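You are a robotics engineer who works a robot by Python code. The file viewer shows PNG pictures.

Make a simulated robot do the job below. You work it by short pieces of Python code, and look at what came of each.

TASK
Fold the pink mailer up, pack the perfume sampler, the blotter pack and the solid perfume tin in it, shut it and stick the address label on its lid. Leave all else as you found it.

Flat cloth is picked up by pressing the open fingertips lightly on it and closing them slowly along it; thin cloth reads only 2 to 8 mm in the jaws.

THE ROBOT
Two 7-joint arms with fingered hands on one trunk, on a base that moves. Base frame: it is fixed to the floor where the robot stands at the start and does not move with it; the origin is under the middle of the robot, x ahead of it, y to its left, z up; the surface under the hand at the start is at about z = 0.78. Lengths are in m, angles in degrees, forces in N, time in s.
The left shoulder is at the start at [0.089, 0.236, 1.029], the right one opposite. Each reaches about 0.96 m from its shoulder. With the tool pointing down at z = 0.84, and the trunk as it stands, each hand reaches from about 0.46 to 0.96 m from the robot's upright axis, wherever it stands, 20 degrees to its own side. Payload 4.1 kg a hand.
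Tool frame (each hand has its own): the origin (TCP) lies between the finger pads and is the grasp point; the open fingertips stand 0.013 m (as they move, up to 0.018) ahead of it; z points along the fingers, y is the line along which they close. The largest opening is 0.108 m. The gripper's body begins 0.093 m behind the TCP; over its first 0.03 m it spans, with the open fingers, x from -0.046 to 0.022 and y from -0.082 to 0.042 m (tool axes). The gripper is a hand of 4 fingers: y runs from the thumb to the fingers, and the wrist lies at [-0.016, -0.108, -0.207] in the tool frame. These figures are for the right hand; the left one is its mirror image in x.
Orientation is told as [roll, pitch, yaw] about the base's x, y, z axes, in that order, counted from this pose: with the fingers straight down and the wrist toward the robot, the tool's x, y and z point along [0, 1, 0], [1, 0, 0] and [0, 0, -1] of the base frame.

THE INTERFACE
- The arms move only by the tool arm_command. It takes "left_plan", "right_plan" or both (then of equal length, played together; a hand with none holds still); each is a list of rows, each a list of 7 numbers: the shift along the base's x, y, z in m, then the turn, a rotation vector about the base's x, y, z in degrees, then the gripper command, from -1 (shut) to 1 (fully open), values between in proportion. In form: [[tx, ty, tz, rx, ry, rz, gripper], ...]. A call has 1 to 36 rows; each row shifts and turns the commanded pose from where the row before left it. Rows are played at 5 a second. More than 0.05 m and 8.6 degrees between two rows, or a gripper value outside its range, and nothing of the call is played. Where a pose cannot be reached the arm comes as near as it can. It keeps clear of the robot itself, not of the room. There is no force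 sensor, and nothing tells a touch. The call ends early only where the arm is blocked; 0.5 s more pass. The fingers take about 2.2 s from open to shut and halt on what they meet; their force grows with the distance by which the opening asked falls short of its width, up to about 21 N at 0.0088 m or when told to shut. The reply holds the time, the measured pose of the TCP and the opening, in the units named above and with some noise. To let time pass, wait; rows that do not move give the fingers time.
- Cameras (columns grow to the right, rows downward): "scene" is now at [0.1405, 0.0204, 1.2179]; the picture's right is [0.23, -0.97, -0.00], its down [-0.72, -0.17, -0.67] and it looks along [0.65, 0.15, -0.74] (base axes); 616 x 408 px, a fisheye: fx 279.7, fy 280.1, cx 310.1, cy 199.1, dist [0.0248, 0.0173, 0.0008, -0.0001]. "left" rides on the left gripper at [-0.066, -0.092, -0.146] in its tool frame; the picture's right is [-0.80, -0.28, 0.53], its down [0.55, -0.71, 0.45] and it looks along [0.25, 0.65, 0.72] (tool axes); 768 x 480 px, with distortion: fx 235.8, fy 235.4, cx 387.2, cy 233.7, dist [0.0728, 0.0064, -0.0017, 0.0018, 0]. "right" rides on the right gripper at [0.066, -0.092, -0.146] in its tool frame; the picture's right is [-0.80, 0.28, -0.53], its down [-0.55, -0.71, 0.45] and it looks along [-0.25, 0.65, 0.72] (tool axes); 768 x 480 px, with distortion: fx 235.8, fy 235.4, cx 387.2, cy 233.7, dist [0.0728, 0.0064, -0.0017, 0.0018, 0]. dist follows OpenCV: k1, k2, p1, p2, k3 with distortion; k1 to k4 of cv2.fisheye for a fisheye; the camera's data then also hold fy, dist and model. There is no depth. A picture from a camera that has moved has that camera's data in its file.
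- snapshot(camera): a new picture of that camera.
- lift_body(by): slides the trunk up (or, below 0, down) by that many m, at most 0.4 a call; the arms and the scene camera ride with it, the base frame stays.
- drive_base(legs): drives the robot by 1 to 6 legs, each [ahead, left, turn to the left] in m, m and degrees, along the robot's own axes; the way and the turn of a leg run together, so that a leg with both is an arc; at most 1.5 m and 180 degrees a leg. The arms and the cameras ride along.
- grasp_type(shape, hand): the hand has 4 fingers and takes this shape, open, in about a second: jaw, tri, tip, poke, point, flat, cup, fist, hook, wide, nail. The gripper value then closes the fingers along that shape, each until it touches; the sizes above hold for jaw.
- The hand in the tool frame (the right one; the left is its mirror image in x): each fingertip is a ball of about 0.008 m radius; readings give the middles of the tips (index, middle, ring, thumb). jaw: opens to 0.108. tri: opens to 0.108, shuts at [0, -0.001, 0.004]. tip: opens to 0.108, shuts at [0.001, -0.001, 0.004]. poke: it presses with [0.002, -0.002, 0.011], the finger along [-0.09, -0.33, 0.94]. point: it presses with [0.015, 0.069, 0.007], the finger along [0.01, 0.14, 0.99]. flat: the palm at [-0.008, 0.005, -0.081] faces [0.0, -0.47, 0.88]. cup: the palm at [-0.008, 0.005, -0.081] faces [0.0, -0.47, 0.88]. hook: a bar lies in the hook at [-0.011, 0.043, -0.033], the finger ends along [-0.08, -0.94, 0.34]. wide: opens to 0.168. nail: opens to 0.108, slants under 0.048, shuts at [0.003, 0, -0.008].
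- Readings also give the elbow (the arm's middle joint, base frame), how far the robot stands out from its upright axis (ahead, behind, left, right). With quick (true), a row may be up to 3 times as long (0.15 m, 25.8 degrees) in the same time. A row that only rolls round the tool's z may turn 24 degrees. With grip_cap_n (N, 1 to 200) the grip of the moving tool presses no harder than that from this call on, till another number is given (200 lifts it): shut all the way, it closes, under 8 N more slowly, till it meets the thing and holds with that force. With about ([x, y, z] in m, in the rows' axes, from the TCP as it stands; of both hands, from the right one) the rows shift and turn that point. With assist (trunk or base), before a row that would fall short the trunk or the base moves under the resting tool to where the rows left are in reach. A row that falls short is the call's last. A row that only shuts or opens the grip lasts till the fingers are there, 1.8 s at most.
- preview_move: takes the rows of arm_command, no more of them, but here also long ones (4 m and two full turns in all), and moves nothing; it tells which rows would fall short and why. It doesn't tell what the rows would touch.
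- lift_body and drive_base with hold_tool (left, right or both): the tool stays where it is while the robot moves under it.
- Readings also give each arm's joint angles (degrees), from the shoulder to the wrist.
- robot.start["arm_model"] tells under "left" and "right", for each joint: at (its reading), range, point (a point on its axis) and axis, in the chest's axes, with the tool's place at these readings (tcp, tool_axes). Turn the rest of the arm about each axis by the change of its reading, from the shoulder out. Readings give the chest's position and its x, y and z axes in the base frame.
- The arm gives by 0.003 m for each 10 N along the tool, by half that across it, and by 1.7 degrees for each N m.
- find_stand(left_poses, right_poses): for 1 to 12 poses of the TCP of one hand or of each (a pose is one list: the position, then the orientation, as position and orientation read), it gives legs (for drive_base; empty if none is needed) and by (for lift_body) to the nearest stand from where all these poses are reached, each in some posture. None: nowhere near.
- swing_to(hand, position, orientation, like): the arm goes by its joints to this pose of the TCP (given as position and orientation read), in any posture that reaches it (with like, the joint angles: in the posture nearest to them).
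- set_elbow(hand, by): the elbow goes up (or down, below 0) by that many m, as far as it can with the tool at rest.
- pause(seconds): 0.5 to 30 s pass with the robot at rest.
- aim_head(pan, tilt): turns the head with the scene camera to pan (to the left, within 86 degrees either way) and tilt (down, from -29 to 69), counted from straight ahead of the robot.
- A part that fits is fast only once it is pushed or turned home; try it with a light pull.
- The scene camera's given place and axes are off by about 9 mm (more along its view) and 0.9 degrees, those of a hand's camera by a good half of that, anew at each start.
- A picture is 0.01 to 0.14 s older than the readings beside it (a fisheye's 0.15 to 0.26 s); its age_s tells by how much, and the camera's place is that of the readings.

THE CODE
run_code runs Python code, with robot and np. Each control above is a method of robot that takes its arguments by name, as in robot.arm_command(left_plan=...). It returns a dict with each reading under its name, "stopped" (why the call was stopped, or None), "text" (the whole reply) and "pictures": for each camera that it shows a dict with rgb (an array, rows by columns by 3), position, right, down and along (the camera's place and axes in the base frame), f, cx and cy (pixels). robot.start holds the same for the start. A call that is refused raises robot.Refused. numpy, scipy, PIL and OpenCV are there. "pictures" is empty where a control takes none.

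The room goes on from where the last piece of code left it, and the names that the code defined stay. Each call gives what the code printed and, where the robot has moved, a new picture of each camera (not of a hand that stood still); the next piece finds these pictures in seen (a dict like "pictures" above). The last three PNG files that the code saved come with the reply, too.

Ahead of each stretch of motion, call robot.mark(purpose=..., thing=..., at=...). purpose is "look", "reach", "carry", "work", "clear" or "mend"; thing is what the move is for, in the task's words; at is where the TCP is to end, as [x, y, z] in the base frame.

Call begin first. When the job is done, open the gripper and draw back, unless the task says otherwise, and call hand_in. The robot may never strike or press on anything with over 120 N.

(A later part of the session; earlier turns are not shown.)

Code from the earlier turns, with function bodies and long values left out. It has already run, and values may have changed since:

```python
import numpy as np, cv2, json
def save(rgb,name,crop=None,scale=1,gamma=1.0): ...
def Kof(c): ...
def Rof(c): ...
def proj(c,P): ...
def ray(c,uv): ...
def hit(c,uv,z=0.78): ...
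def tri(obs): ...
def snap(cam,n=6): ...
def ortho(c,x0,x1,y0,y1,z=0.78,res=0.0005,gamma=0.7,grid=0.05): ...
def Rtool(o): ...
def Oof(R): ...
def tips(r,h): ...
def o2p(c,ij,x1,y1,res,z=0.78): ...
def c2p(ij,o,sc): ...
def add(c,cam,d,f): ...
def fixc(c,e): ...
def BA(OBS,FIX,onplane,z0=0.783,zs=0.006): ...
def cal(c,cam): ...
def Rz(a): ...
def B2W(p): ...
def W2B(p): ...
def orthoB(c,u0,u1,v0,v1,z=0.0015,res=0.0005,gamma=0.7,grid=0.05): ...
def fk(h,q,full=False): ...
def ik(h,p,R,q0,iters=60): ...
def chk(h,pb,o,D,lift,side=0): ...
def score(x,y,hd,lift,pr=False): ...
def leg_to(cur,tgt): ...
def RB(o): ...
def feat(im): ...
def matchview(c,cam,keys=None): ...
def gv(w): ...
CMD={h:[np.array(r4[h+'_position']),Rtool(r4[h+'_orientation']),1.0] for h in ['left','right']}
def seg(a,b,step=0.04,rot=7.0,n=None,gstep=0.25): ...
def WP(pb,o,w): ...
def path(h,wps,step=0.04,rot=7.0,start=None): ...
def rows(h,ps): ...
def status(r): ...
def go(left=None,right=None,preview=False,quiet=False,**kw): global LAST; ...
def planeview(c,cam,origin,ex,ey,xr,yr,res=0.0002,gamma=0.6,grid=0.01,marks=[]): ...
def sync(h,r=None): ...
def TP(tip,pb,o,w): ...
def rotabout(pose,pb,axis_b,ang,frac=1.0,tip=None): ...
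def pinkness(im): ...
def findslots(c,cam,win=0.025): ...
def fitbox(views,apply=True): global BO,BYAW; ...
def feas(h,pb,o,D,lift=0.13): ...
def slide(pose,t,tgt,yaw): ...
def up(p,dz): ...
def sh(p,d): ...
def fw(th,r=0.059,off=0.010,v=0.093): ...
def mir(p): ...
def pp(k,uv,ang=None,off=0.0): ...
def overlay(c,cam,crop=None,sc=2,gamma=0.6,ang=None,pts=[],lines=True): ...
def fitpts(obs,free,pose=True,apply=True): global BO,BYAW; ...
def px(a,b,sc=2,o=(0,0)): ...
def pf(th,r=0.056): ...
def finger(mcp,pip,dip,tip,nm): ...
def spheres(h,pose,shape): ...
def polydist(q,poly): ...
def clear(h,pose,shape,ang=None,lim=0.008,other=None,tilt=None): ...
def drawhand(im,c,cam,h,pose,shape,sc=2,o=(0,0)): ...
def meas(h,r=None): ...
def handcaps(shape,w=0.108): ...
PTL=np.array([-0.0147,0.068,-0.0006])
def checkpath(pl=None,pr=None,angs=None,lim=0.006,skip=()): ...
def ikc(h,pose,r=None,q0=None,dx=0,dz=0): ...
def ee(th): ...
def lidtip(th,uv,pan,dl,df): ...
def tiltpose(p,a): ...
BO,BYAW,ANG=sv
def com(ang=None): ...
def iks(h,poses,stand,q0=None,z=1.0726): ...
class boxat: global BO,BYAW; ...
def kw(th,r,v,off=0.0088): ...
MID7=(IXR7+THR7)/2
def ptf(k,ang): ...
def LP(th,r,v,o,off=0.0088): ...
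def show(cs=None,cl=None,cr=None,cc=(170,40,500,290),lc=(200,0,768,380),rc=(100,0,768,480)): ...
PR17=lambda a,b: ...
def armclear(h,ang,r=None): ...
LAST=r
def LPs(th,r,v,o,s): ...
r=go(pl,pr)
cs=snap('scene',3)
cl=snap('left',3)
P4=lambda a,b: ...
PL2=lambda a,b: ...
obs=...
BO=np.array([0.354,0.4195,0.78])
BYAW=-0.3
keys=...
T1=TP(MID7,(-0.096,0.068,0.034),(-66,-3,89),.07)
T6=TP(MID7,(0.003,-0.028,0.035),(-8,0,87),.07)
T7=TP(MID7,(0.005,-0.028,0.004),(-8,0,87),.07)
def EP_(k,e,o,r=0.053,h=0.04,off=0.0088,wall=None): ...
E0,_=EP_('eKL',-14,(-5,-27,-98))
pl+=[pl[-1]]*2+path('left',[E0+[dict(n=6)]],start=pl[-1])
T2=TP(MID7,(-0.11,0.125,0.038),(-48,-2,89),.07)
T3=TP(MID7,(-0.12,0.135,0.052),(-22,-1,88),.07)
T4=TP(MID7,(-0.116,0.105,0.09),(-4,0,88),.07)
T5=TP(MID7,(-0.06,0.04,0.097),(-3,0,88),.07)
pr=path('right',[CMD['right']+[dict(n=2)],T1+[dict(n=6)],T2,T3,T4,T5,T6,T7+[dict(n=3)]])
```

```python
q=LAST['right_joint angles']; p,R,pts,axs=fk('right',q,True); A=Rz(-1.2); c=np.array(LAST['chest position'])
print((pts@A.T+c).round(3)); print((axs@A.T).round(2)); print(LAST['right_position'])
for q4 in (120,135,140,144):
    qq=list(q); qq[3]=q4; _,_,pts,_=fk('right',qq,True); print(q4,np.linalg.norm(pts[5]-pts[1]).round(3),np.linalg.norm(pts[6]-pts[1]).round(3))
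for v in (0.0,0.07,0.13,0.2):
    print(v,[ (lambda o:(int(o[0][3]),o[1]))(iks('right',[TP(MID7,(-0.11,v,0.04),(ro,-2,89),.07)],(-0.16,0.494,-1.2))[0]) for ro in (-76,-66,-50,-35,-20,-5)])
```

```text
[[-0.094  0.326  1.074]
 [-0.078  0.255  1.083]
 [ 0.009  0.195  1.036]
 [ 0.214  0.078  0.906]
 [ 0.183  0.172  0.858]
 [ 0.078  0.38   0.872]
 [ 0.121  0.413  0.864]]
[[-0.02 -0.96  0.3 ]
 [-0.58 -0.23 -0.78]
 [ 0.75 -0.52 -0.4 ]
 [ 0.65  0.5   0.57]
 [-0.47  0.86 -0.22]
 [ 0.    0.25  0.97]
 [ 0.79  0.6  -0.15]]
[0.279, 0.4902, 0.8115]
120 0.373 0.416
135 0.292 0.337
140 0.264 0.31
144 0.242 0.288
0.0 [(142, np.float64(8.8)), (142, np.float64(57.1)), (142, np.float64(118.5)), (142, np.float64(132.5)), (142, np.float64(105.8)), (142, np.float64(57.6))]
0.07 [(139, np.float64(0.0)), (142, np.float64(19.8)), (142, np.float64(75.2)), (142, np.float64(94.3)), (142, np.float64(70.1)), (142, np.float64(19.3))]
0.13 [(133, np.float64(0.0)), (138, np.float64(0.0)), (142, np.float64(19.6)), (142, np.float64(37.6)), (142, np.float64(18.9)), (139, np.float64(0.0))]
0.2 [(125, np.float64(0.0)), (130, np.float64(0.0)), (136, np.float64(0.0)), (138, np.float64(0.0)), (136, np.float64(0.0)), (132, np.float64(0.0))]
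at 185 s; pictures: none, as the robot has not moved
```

```python
ST=(-0.20,0.445,-1.2)
T2=TP(MID7,(-0.11,0.072,0.038),(-48,-2,89),.07); T3=TP(MID7,(-0.12,0.07,0.052),(-22,-1,88),.07); T4=TP(MID7,(-0.116,0.055,0.09),(-4,0,88),.07); T5=TP(MID7,(-0.06,0.015,0.097),(-3,0,88),.07)
for o in iks('right',[T1,T2,T3,T4,T5,T7],ST): print('R',o)
earK=[(-14,(-5,-27,-98),80),(15,(-5,-27,-96),88),(50,(-3,-27,-85),88),(90,(0,-27,-72),80),(120,(0,-27,-62),75),(142,(0,-27,-57),72)]
earF=[(-12,(0,-27,-58),79),(15,(0,-27,-60),88),(50,(0,-27,-65),88),(90,(0,-27,-70),79),(120,(0,-27,-74),75),(142,(0,-27,-77),72)]
for k,L in (('eKL',earK),('eFL',earF)):
    ps=[EP_(k,e,o,wall=w) for e,o,w in L]
    for (e,o,w),(p,an),s in zip(L,ps,iks('left',[p for p,_ in ps],ST)):
        if k=='eFL': an['eKL']=82
        print(k,e,s[:3],clear('left',p,'point',an,0.008,other=('right',T7,'nail')))
J=[WP((-0.092,0.28,-0.055),(0,-68,-72),.09),WP((-0.09,0.22,0.07),(0,-58,-80),.08),WP((-0.01,0.11,0.085),(0,-55,-90),.075),WP((-0.01,0.105,0.035),(0,0,-90),.03)]
for o in iks('left',J,ST): print('J',o)
```

```text
R (array([ 45,  31, -92, 135, -29, -74,   8]), np.float64(0.0), 9, array([0.15, 0.06, 0.84]))
R (array([ 48,  31, -83, 142,  -3, -79,   8]), np.float64(0.0), 2, array([0.17, 0.07, 0.86]))
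R (array([ 60,  36, -72, 142,  36, -73,  19]), np.float64(5.2), 2, array([0.21, 0.05, 0.94]))
R (array([ 69,  43, -64, 137,  70, -64,  17]), np.float64(0.0), 6, array([0.22, 0.03, 1.02]))
R (array([ 70,  50, -62, 130,  82, -60,   4]), np.float64(0.0), 14, array([ 0.2 , -0.  ,  1.05]))
R (array([ 61,  50, -66, 121,  73, -53, -10]), np.float64(0.0), 23, array([ 0.18, -0.02,  0.99]))
eKL -14 (array([ 55,  41, -32,  57, 121, -91, -77]), np.float64(0.0), 23) {'eKL:i2': -4, 'eKL:i3': -3}
eKL 15 (array([ 46,  45, -26,  73, 119, -88, -69]), np.float64(0.0), 27) {'eKL:i3': 0, 'eKL:i2': 2}
eKL 50 (array([ 32,  49, -19,  96, 112, -72, -55]), np.float64(0.0), 42) {'eKL:i3': 0, 'eKL:i2': 4}
eKL 90 (array([ 24,  52, -20, 117,  94, -54, -34]), np.float64(0.0), 27) {'eKL:i3': 0, 'eKL:i2': 6}
eKL 120 (array([ 22,  50, -25, 125,  72, -47, -12]), np.float64(0.0), 19) {'eKL:i3': 0}
eKL 142 (array([ 22,  47, -28, 126,  59, -47,  -2]), np.float64(0.0), 18) {'eKL:i3': 0}
eFL -12 (array([  6,  84, -46, 141,  26,  -8,  30]), np.float64(0.0), 3) {'eFL:i3': 0, 'eFL:i2': 1}
eFL 15 (array([ 22,  87, -60, 135,  22,  -1,  37]), np.float64(0.0), 9) {'eFL:i3': 0, 'eFL:i2': 5}
eFL 50 (array([ 44,  85, -81, 127,  18,   7,  44]), np.float64(0.0), 17) {'eFL:i3': 0, 'eFL:i2': 7}
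eFL 90 (array([ 55,  81, -89, 122,  10,  11,  54]), np.float64(0.0), 21) {'eFL:i3': 0, 'eFL:i2': 6}
eFL 120 (array([ 57,  77, -90, 120,   1,  13,  62]), np.float64(0.0), 24) {'eFL:i3': 0, 'eFL:i2': 5}
eFL 142 (array([ 57,  75, -89, 119,  -6,  14,  69]), np.float64(0.0), 25) {'eFL:i3': 0, 'eFL:i2': 4}
J (array([ -5,  28,  15,  98, 132, -80, -83]), np.float64(0.0), 31, array([-0.13,  0.87,  0.74]))
J (array([  1,  32,  15, 121, 122, -73, -55]), np.float64(0.0), 23, array([-0.08,  0.89,  0.75]))
J (array([ 21,  27,  -1, 110, 114, -73, -52]), np.float64(0.0), 34, array([0.05, 0.84, 0.77]))
J (array([ 49,  48, -42, 120,  86, -74, -19]), np.float64(0.0), 24, array([0.17, 0.9 , 0.94]))
at 185 s; pictures: none, as the robot has not moved
```

```python
ST=(-0.21,0.445,-1.2)
for earF in ([(-14,(0,-32,-72),79),(15,(0,-32,-74),88),(50,(0,-32,-77),88),(90,(0,-32,-80),79),(120,(0,-32,-82),75),(142,(0,-32,-84),72)],):
    ps=[EP_('eFL',e,o,wall=w) for e,o,w in earF]
    for (e,o,w),(p,an),s in zip(earF,ps,iks('left',[p for p,_ in ps],ST,q0=[24,52,-20,117,94,-54,-34])):
        an['eKL']=82
        print(e,s[:3],clear('left',p,'point',an,0.012,other=('right',T7,'nail')))
print(iks('left',[EP_('eKL',-18,(-5,-27,-98))[0]],ST))
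```

```text
-14 (array([ -1,  57,  -6, 132, 101, -49, -42]), np.float64(0.0), 11) {'eFL:i2': -1, 'eFL:i3': 0, 'eFL:i1': 9}
15 (array([  5,  53,  -6, 126, 103, -56, -44]), np.float64(0.0), 18) {'eFL:i3': 0, 'eFL:i2': 4}
50 (array([ 12,  49,  -8, 119, 104, -61, -46]), np.float64(0.0), 24) {'eFL:i3': 0, 'eFL:i2': 7}
90 (array([ 17,  47, -11, 118, 102, -63, -44]), np.float64(0.0), 26) {'eFL:i3': 0, 'eFL:i2': 7}
120 (array([ 19,  45, -14, 119, 100, -62, -43]), np.float64(0.0), 25) {'eFL:i3': 0, 'eFL:i2': 7}
142 (array([ 20,  44, -16, 120,  99, -62, -42]), np.float64(0.0), 23) {'eFL:i3': 0, 'eFL:i2': 6}
[(array([ 57,  39, -32,  51, 120, -93, -79]), np.float64(0.0), 21, array([0.21, 0.84, 0.96]))]
at 185 s; pictures: none, as the robot has not moved
```

```python
keys=[(135,.058,.088,(-18,-7,-93),0,2),(115,.058,.088,(-14,-16,-97),0,2),(95,.057,.09,(-10,-22,-100),0,2),(72,.055,.10,(-8,-26,-102),0,3)]
pl=path('left',[LPs(*k[:5])+[dict(n=k[5])] for k in keys])
pr=path('right',[CMD['right']+[dict(n=2)],T1+[dict(n=5)],sh(T1,(-0.008,0,0))+[dict(n=2)]])
robot.mark(purpose='clear',thing='pink mailer back wall',at=pl[-1][0].tolist())
r=go(pl,pr)
robot.mark(purpose='reach',thing='pink mailer ears',at=pl[-1][0].tolist())
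r=robot.drive_base(legs=[[-0.05,-0.05,0]],hold_tool='both'); LAST=r; print(r['stopped'],r['robot x, y, heading']); status(r); sync('left'); sync('right')
cs=snap('scene',3); cr=snap('right',3); cl=snap('left',3)
show(cs,cl,None,cc=(140,10,470,260))
```

```text
left B [0.1291 0.1575 0.0182] o [  -8.1  -25.6 -102. ] err mm [ 0.6  1.8 -0.2] deg 0.4 w 0.1037 
    idx [0.1015 0.1012 0.0506] th [0.1183 0.1414 0.0596] tool [-0.0155, 0.0688, -0.0008] [-0.0113, 0.0341, -0.0283] q [ 61  42 -49  72 130 -77 -69]
right B [-0.1061  0.067   0.0312] o [-65.9  -3.   89.1] err mm [ 1.8 -1.8 -1.5] deg 0.1 w 0.0703 
    idx [-0.1017  0.1083  0.0321] th [-0.103   0.0236  0.032 ] tool [-0.0004, 0.0413, 0.0039] [-0.0043, -0.0433, 0.0022] q [  55   38 -110  143  -38  -83   21]
None [-0.2108, 0.4423, -0.8]
left B [0.1294 0.157  0.0182] o [  -7.8  -25.8 -102.1] err mm [ 0.9  1.3 -0.2] deg 0.3 w 0.1037 
    idx [0.1018 0.1008 0.0508] th [0.1185 0.1411 0.0597] tool [-0.0155, 0.0688, -0.0008] [-0.0113, 0.0341, -0.0283] q [ 66  37 -47  50 130 -90 -79]
right B [-0.1056  0.0673  0.0316] o [-65.9  -2.9  89.1] err mm [ 2.3 -1.5 -1.1] deg 0.2 w 0.0703 
    idx [-0.1012  0.1086  0.0325] th [-0.1025  0.0239  0.0324] tool [-0.0004, 0.0413, 0.0039] [-0.0043, -0.0433, 0.0022] q [  60   33 -104  135  -29  -79   23]
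at 190 s; pictures: scene, right, left, a.png, b.png
```

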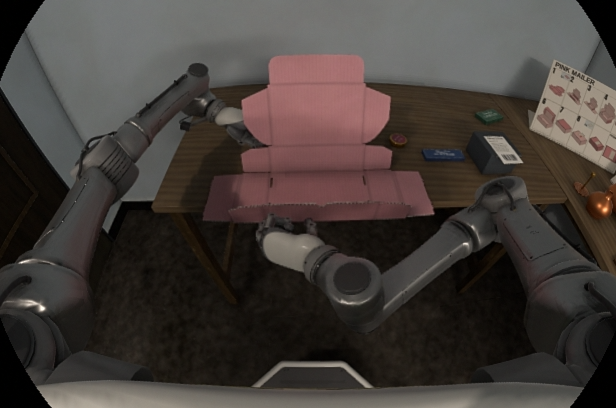

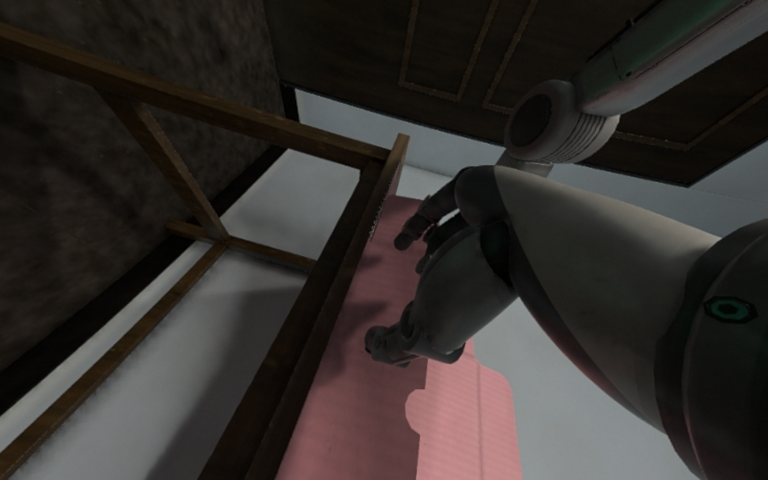

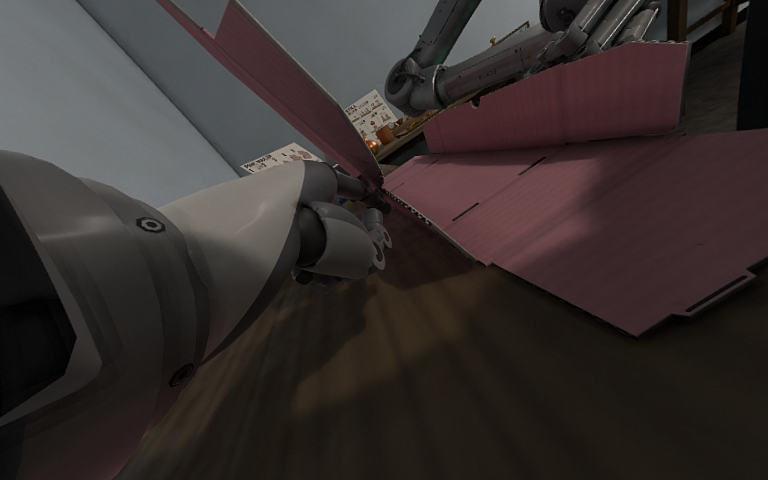

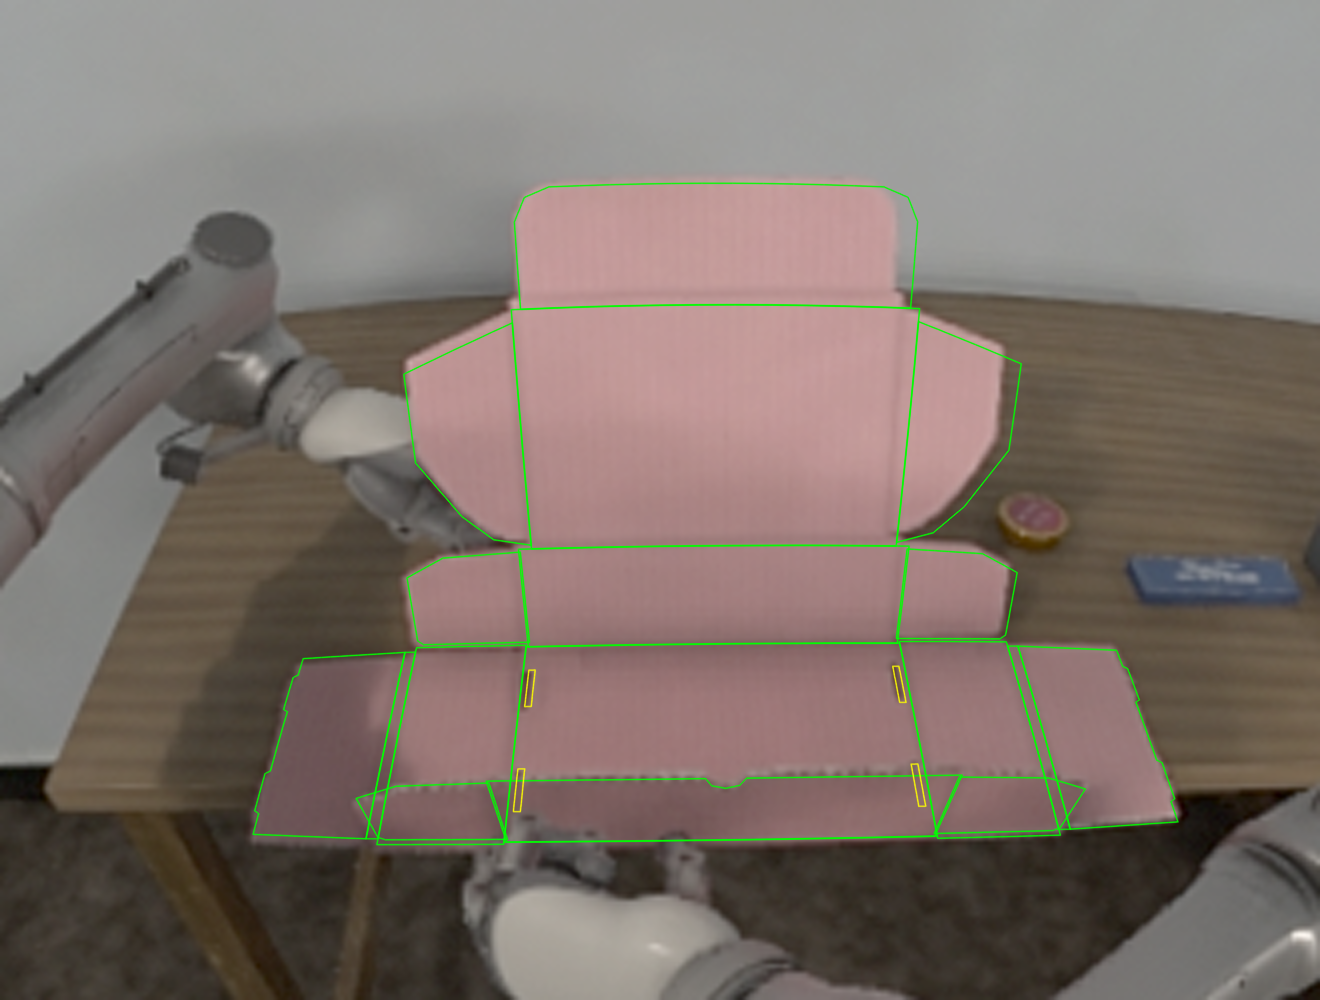

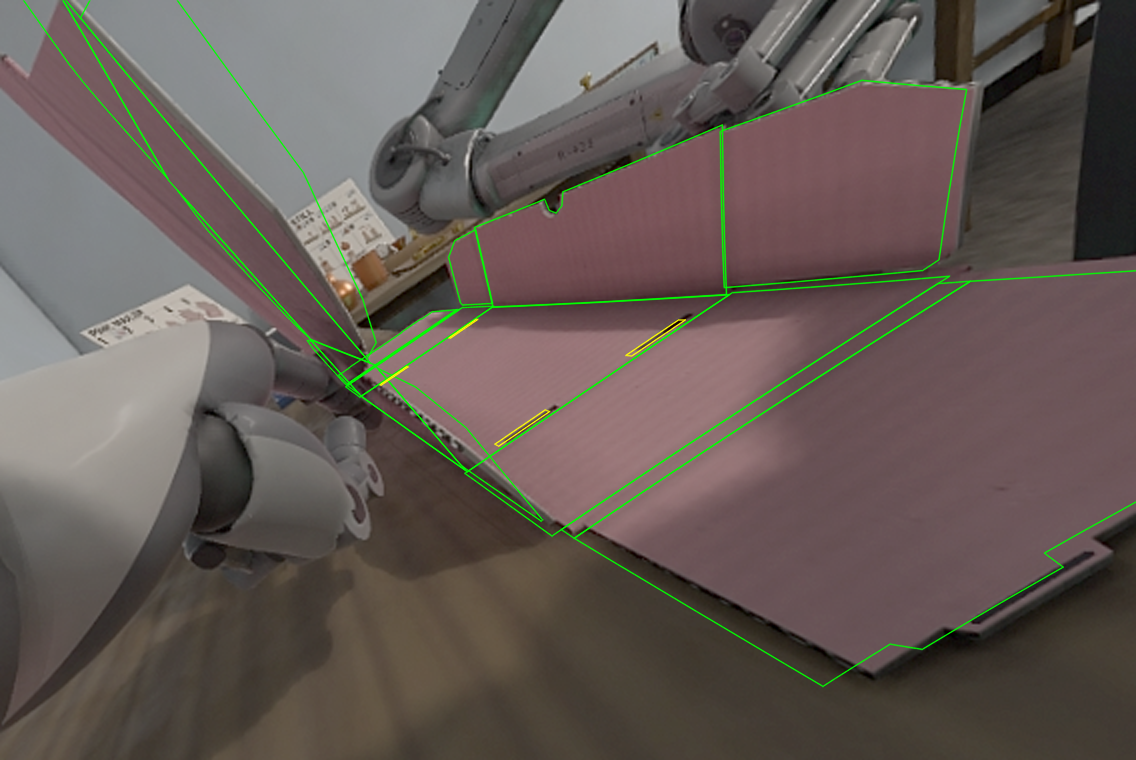

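```python
P4=lambda a,b:px(a,b,4,(140,10)); PL2=lambda a,b:px(a,b,2,(200,0))
obs=[(cs,'scene','iL',(-0.071,0.2675),P4(252,840)),(cs,'scene','iR',(-0.071,-0.2675),P4(1180,820)),(cs,'scene','fR',(0.267,-0.1715),P4(1003,347)),(cs,'scene','fL',(0.267,0.1715),P4(406,360)),(cs,'scene','lid',(0.2965,0.11),P4(510,298)),(cs,'scene','lid',(0.2965,-0.11),P4(906,293)),(cs,'scene','F',(-0.137,0),P4(727,786)),
(cl,'left','base',(-0.04,0.114),PL2(664,333)),(cl,'left','base',(0.04,0.114),PL2(531,423)),(cl,'left','eKL',(0.13,0.1895),PL2(460,447)),(cl,'left','eKL',(0.0815,0.188),PL2(554,523)),(cl,'left','eFL',(-0.13,0.1895),PL2(978,84)),(cl,'left','F',(-0.137,0),PL2(554,215)),(cl,'left','fL',(0.213,0.1715),PL2(280,210)),(cl,'left','lid',(0.2965,0.11),PL2(4,58))]
fitpts(obs,['K','eKL','fL','lid','F','eFL'])
print(BO,BYAW); print(clear('left',meas('left'),'point',lim=0.01))
show(cs,cl,None,cc=(140,10,470,260))
```

```text
shift mm [-3.2  1.1] turn 0.9 {'K': np.float64(68.6), 'eKL': np.float64(-1.5), 'fL': np.float64(15.5), 'lid': np.float64(4.9), 'F': np.float64(83.4), 'eFL': np.float64(-0.9)} res [-0.5  1.  -0.7  0.1 -0.   1.   0.2  1.2  0.4  0.9 -0.7  1.1 -0.4 -0.3 -0.  -0.6  0.2 -0.1 -0.8  0.9  0.1 -1.7 -1.1 -1.9 -0.3 -1.1 -2.6 -2.  -0.3 -0.5]
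[0.3508 0.4206 0.78  ] 0.5620326343817321
{'K:i2': -1, 'lid:i2': -1, 'fL:i2': -1, 'K:i3': 0, 'lid:i3': 0, 'fL:i3': 2, 'fL:i1': 2, 'eKL:i2': 3, 'lid:i1': 5, 'eKL:i3': 6}
at 190 s; pictures: a.png, b.png
```

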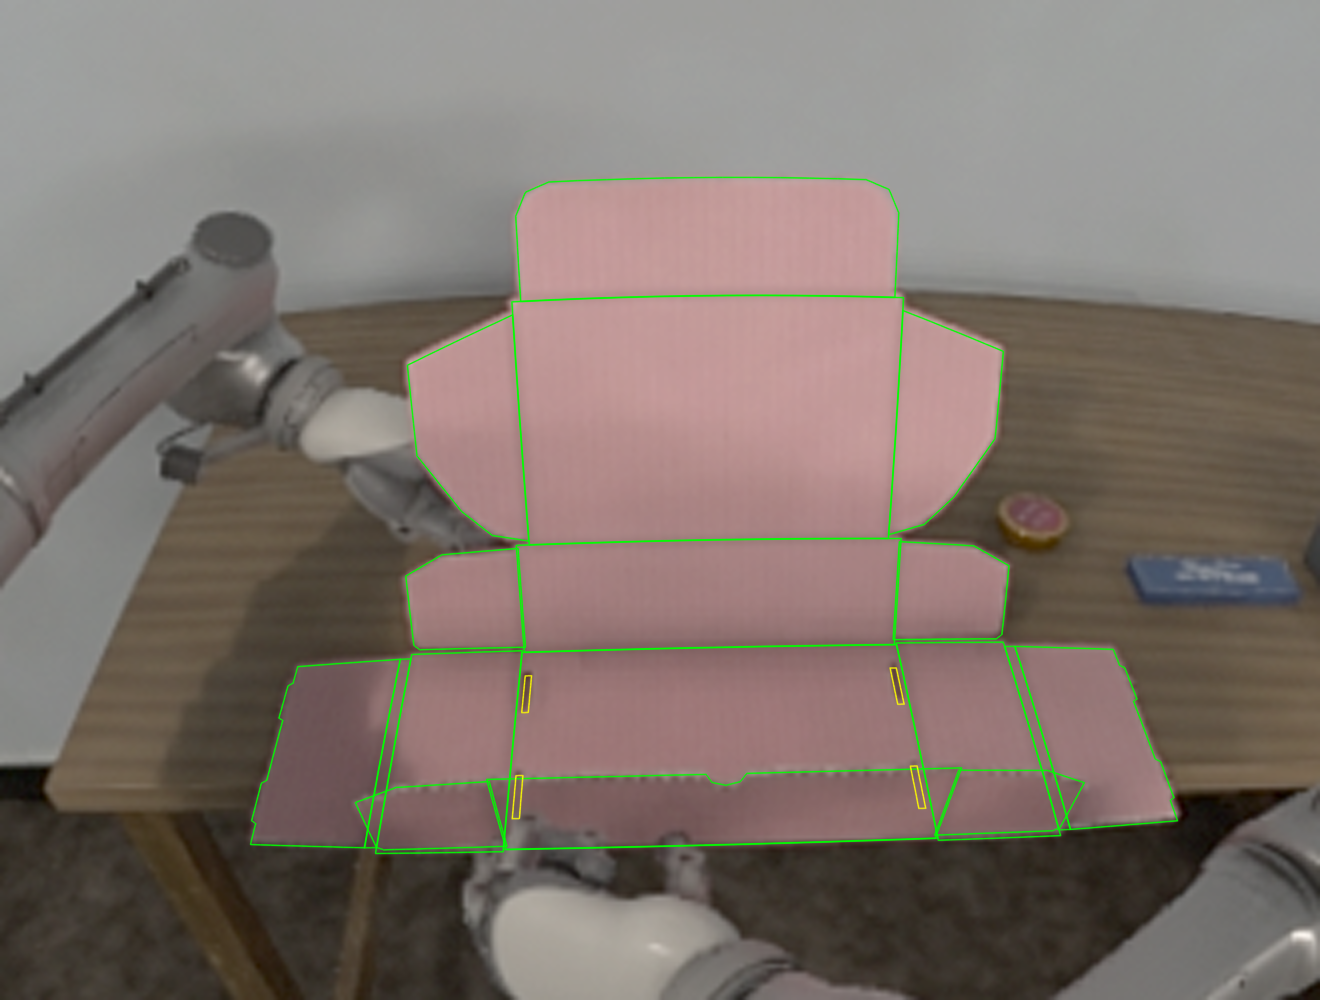

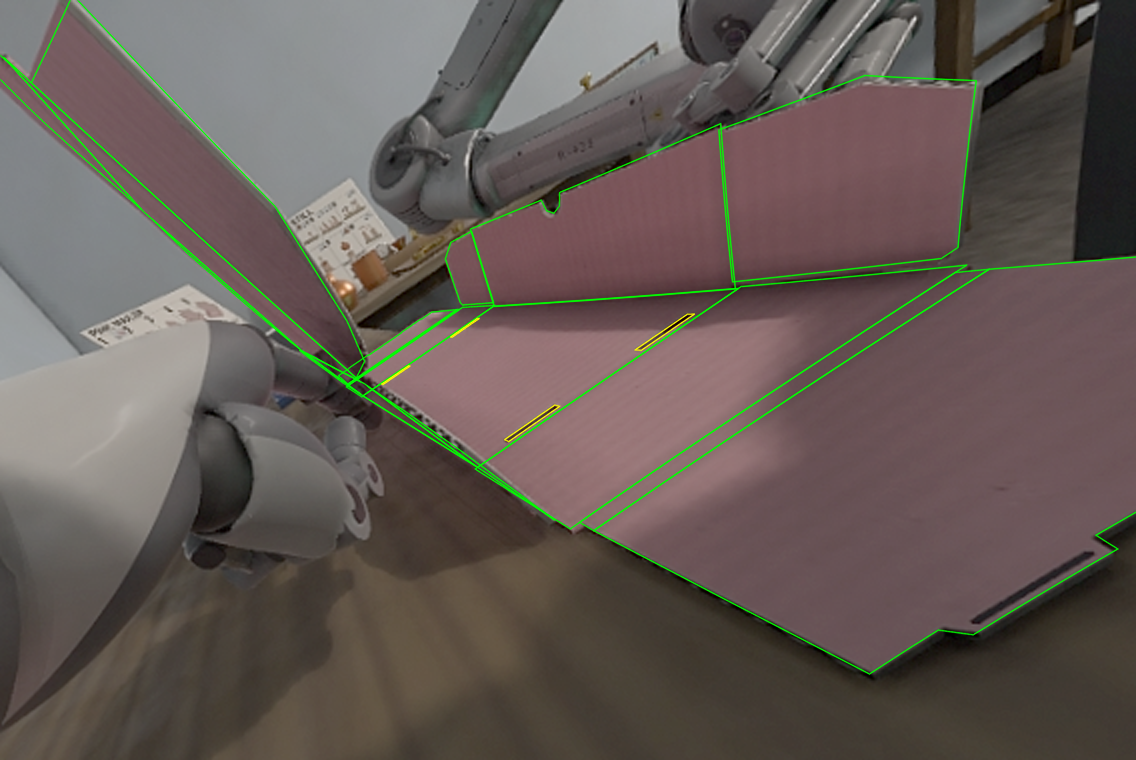

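```python
p=LP(58,.052,.125,(-8,-26,-101))
robot.mark(purpose='clear',thing='pink mailer back wall',at=p[0].tolist())
r=go(path('left',[sh(CMD['left'],(0.009,0.003,-0.004))+[dict(n=1)],p+[dict(n=1)]]),None)
cs=snap('scene',3); cl=snap('left',3)
show(cs,cl,None,cc=(140,10,470,260))
```

```text
left B [0.1368 0.1804 0.0089] o [  -7.9  -26.  -101.1] err mm [-0.4 -0.7  0.6] deg 0.1 w 0.1037 
    idx [0.1102 0.1239 0.0417] th [0.1262 0.1645 0.0504] tool [-0.0155, 0.0688, -0.0008] [-0.0113, 0.0341, -0.0283] q [ 65  38 -46  48 130 -90 -80]
right B [-0.1015  0.0677  0.0317] o [-65.9  -2.9  88.2] err mm [-0.2 -0.1  0.1] deg 0.0 w 0.0703 
    idx [-0.0965  0.1089  0.0326] th [-0.0991  0.0243  0.0325] tool [-0.0004, 0.0413, 0.0039] [-0.0043, -0.0433, 0.0022] q [  60   33 -104  135  -29  -79   23]
at 191 s; pictures: scene, left, a.png, b.png
```

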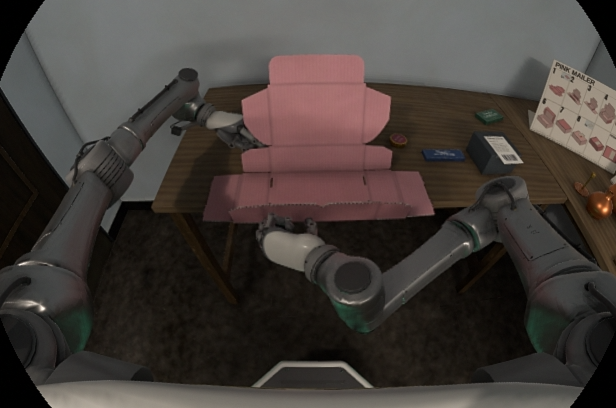

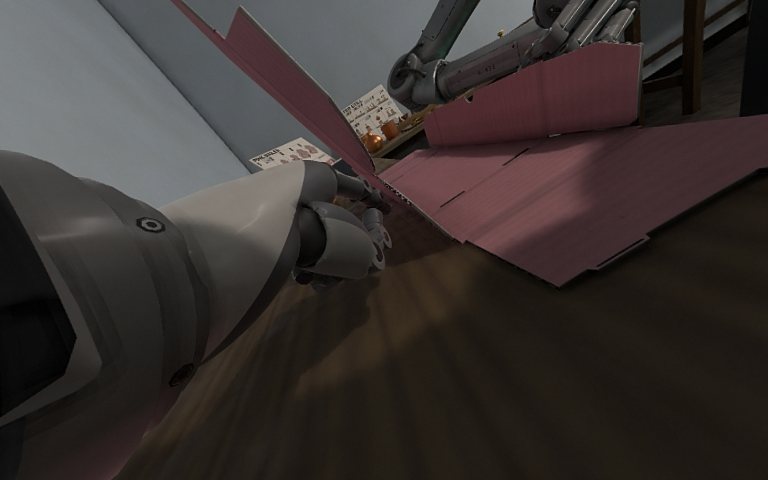

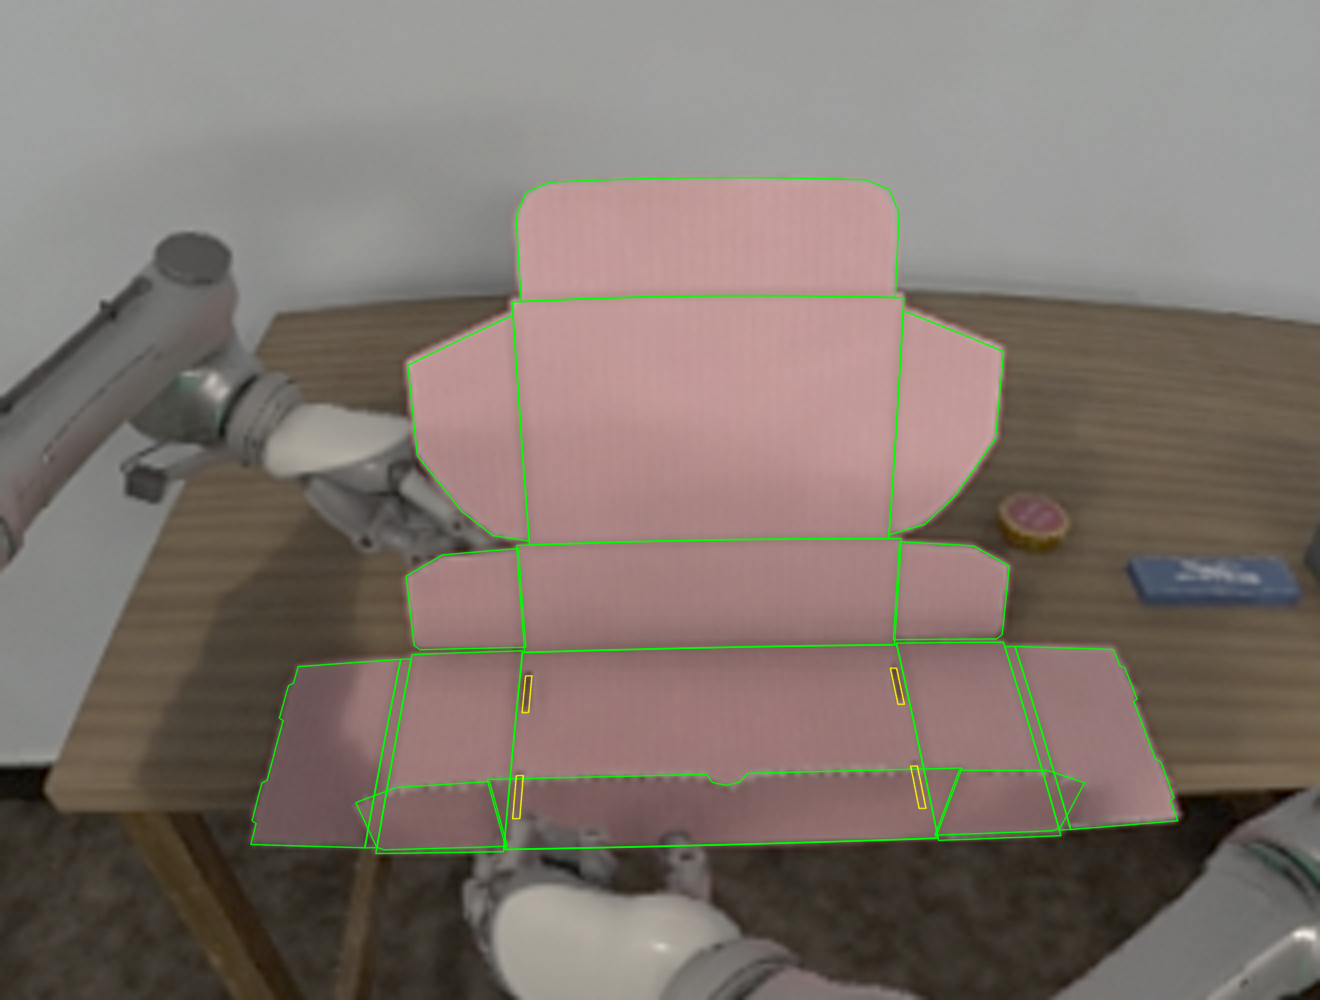

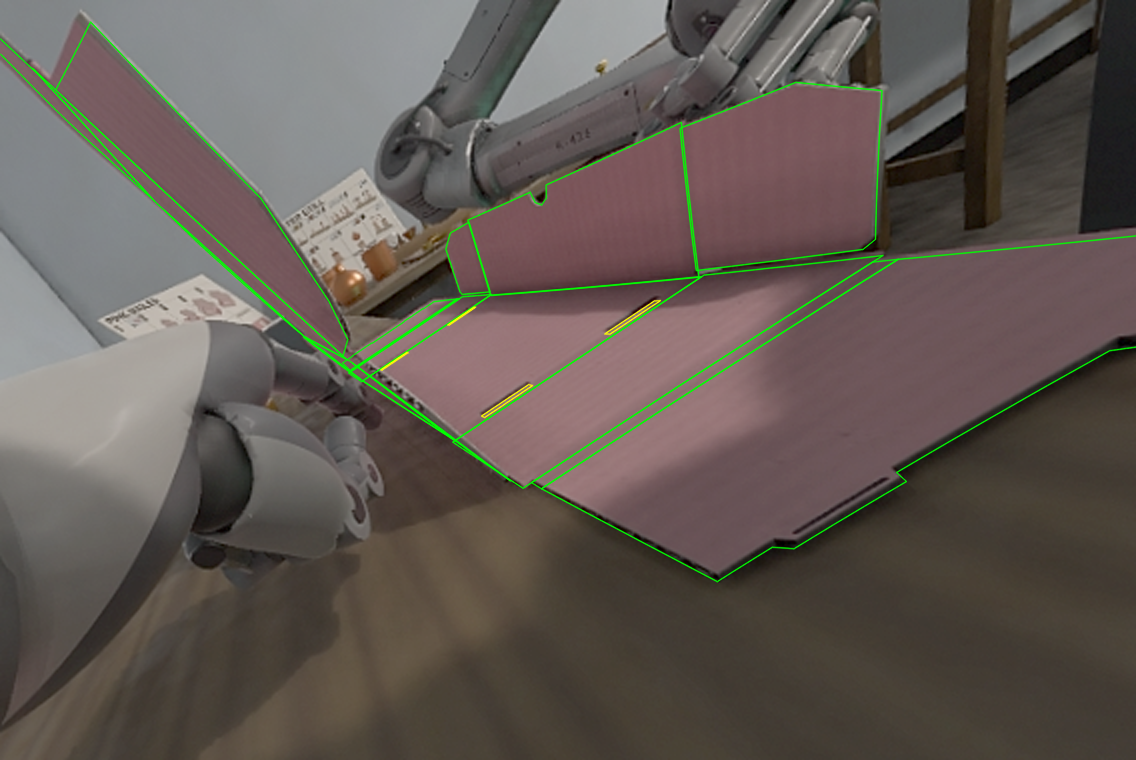

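```python
ANG.update(K=70.5,lid=3,F=82)
keys=[(68,.057,.098,(-8,-25,-101),0,2),(85,.059,.092,(-10,-20,-101),0,2),(104,.06,.088,(-13,-10,-98),0,2),(126,.06,.088,(-17,2,-95),0,3),(142,.06,.088,(-20,11,-92),0,2),(154,.06,.088,(-22,15,-91),0,3)]
pl=path('left',[LPs(*k[:5])+[dict(n=k[5])] for k in keys])
U=lambda u,ro: TP(MID7,(u,0.058,0.033),(ro,-3,88.5),.07)
pr=path('right',[U(-0.094,-68)+[dict(n=2)],U(-0.088,-71)+[dict(n=2)],U(-0.079,-74)+[dict(n=2)],U(-0.072,-78)+[dict(n=3)],U(-0.067,-81)+[dict(n=2)]])
for k in keys: print(k[0],clear('left',LP(*k[:4]),'point',dict(ANG,K=k[0]),0.004))
print(clear('right',pr[-1],'nail',dict(ANG,K=153,F=114),0.01))
go(pl,pr,preview=True);
```

```text
68 {'K:i2': -4, 'lid:i2': -4, 'fL:i2': -4, 'K:i3': -3, 'lid:i3': -2, 'fL:i1': -2, 'fL:i3': 0, 'lid:i1': 2, 'eKL:i2': 2}
85 {'K:i3': 0, 'K:i2': 1, 'lid:i3': 1, 'lid:i2': 1}
104 {'K:i3': 0}
126 {'K:i3': 1}
142 {'K:i3': 1}
154 {'K:i3': 1}
{'F:i3': -6, 'F:t2': -5, 'F:i2': 6, 'lid:r1': 6, 'eFL:i3': 7, 'lid:r2': 8, 'eFL:i2': 9}
14 rows; every row is in reach
left fingertips at the last pose, as now bent (base frame): [[0.375, 0.508, 0.815], [0.422, 0.569, 0.88], [0.44, 0.57, 0.881], [0.389, 0.534, 0.849]]
right fingertips at the last pose, as now bent (base frame): [[0.284, 0.521, 0.813], [0.23, 0.475, 0.829], [0.225, 0.47, 0.847], [0.281, 0.436, 0.813]]
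at 191 s; pictures: scene
```

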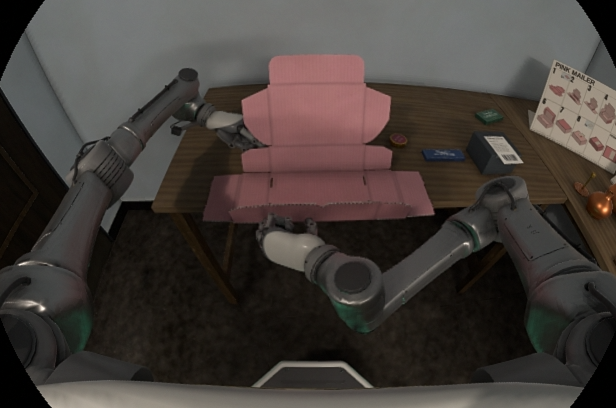

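```python
keys[0]=(64,.057,.092,(-8,-25,-102),0,2); keys=[k[:2]+(0.091,)+k[3:] for k in keys]
pl=path('left',[LPs(*k[:5])+[dict(n=k[5])] for k in keys])
robot.mark(purpose='work',thing='pink mailer back wall (crease)',at=pl[-1][0].tolist())
r=go(pl,pr)
ANG.update(K=148,F=113,eKL=-20,eKR=-20)
cs=snap('scene',3); cl=snap('left',3); cr=snap('right',3)
show(cs,cl,cr,cc=(140,40,470,290),lc=(200,50,768,430))
```

```text
left B [0.0427 0.1563 0.0563] o [-21.8  13.1 -89.8] err mm [ 1.7 -1.7  9.3] deg 2.2 w 0.0002 
    idx [0.0275 0.0857 0.0475] th [0.0429 0.1162 0.0783] tool [-0.0172, 0.0707, -0.0011] [-0.0113, 0.0341, -0.0283] q [ 76  49 -67  89 116 -80 -26]
right B [-0.0717  0.0589  0.0335] o [-81.2  -3.2  88.5] err mm [-1.3 -0.1  2.8] deg 0.3 w 0.07 
    idx [-0.0676  0.1005  0.0349] th [-0.0698  0.0155  0.0361] tool [0.0005, 0.0418, 0.0032] [-0.0054, -0.0431, 0.0022] q [  58   34 -106  126  -46  -76   24]
at 196 s; pictures: scene, right, left, a.png, b.png, c.png
```

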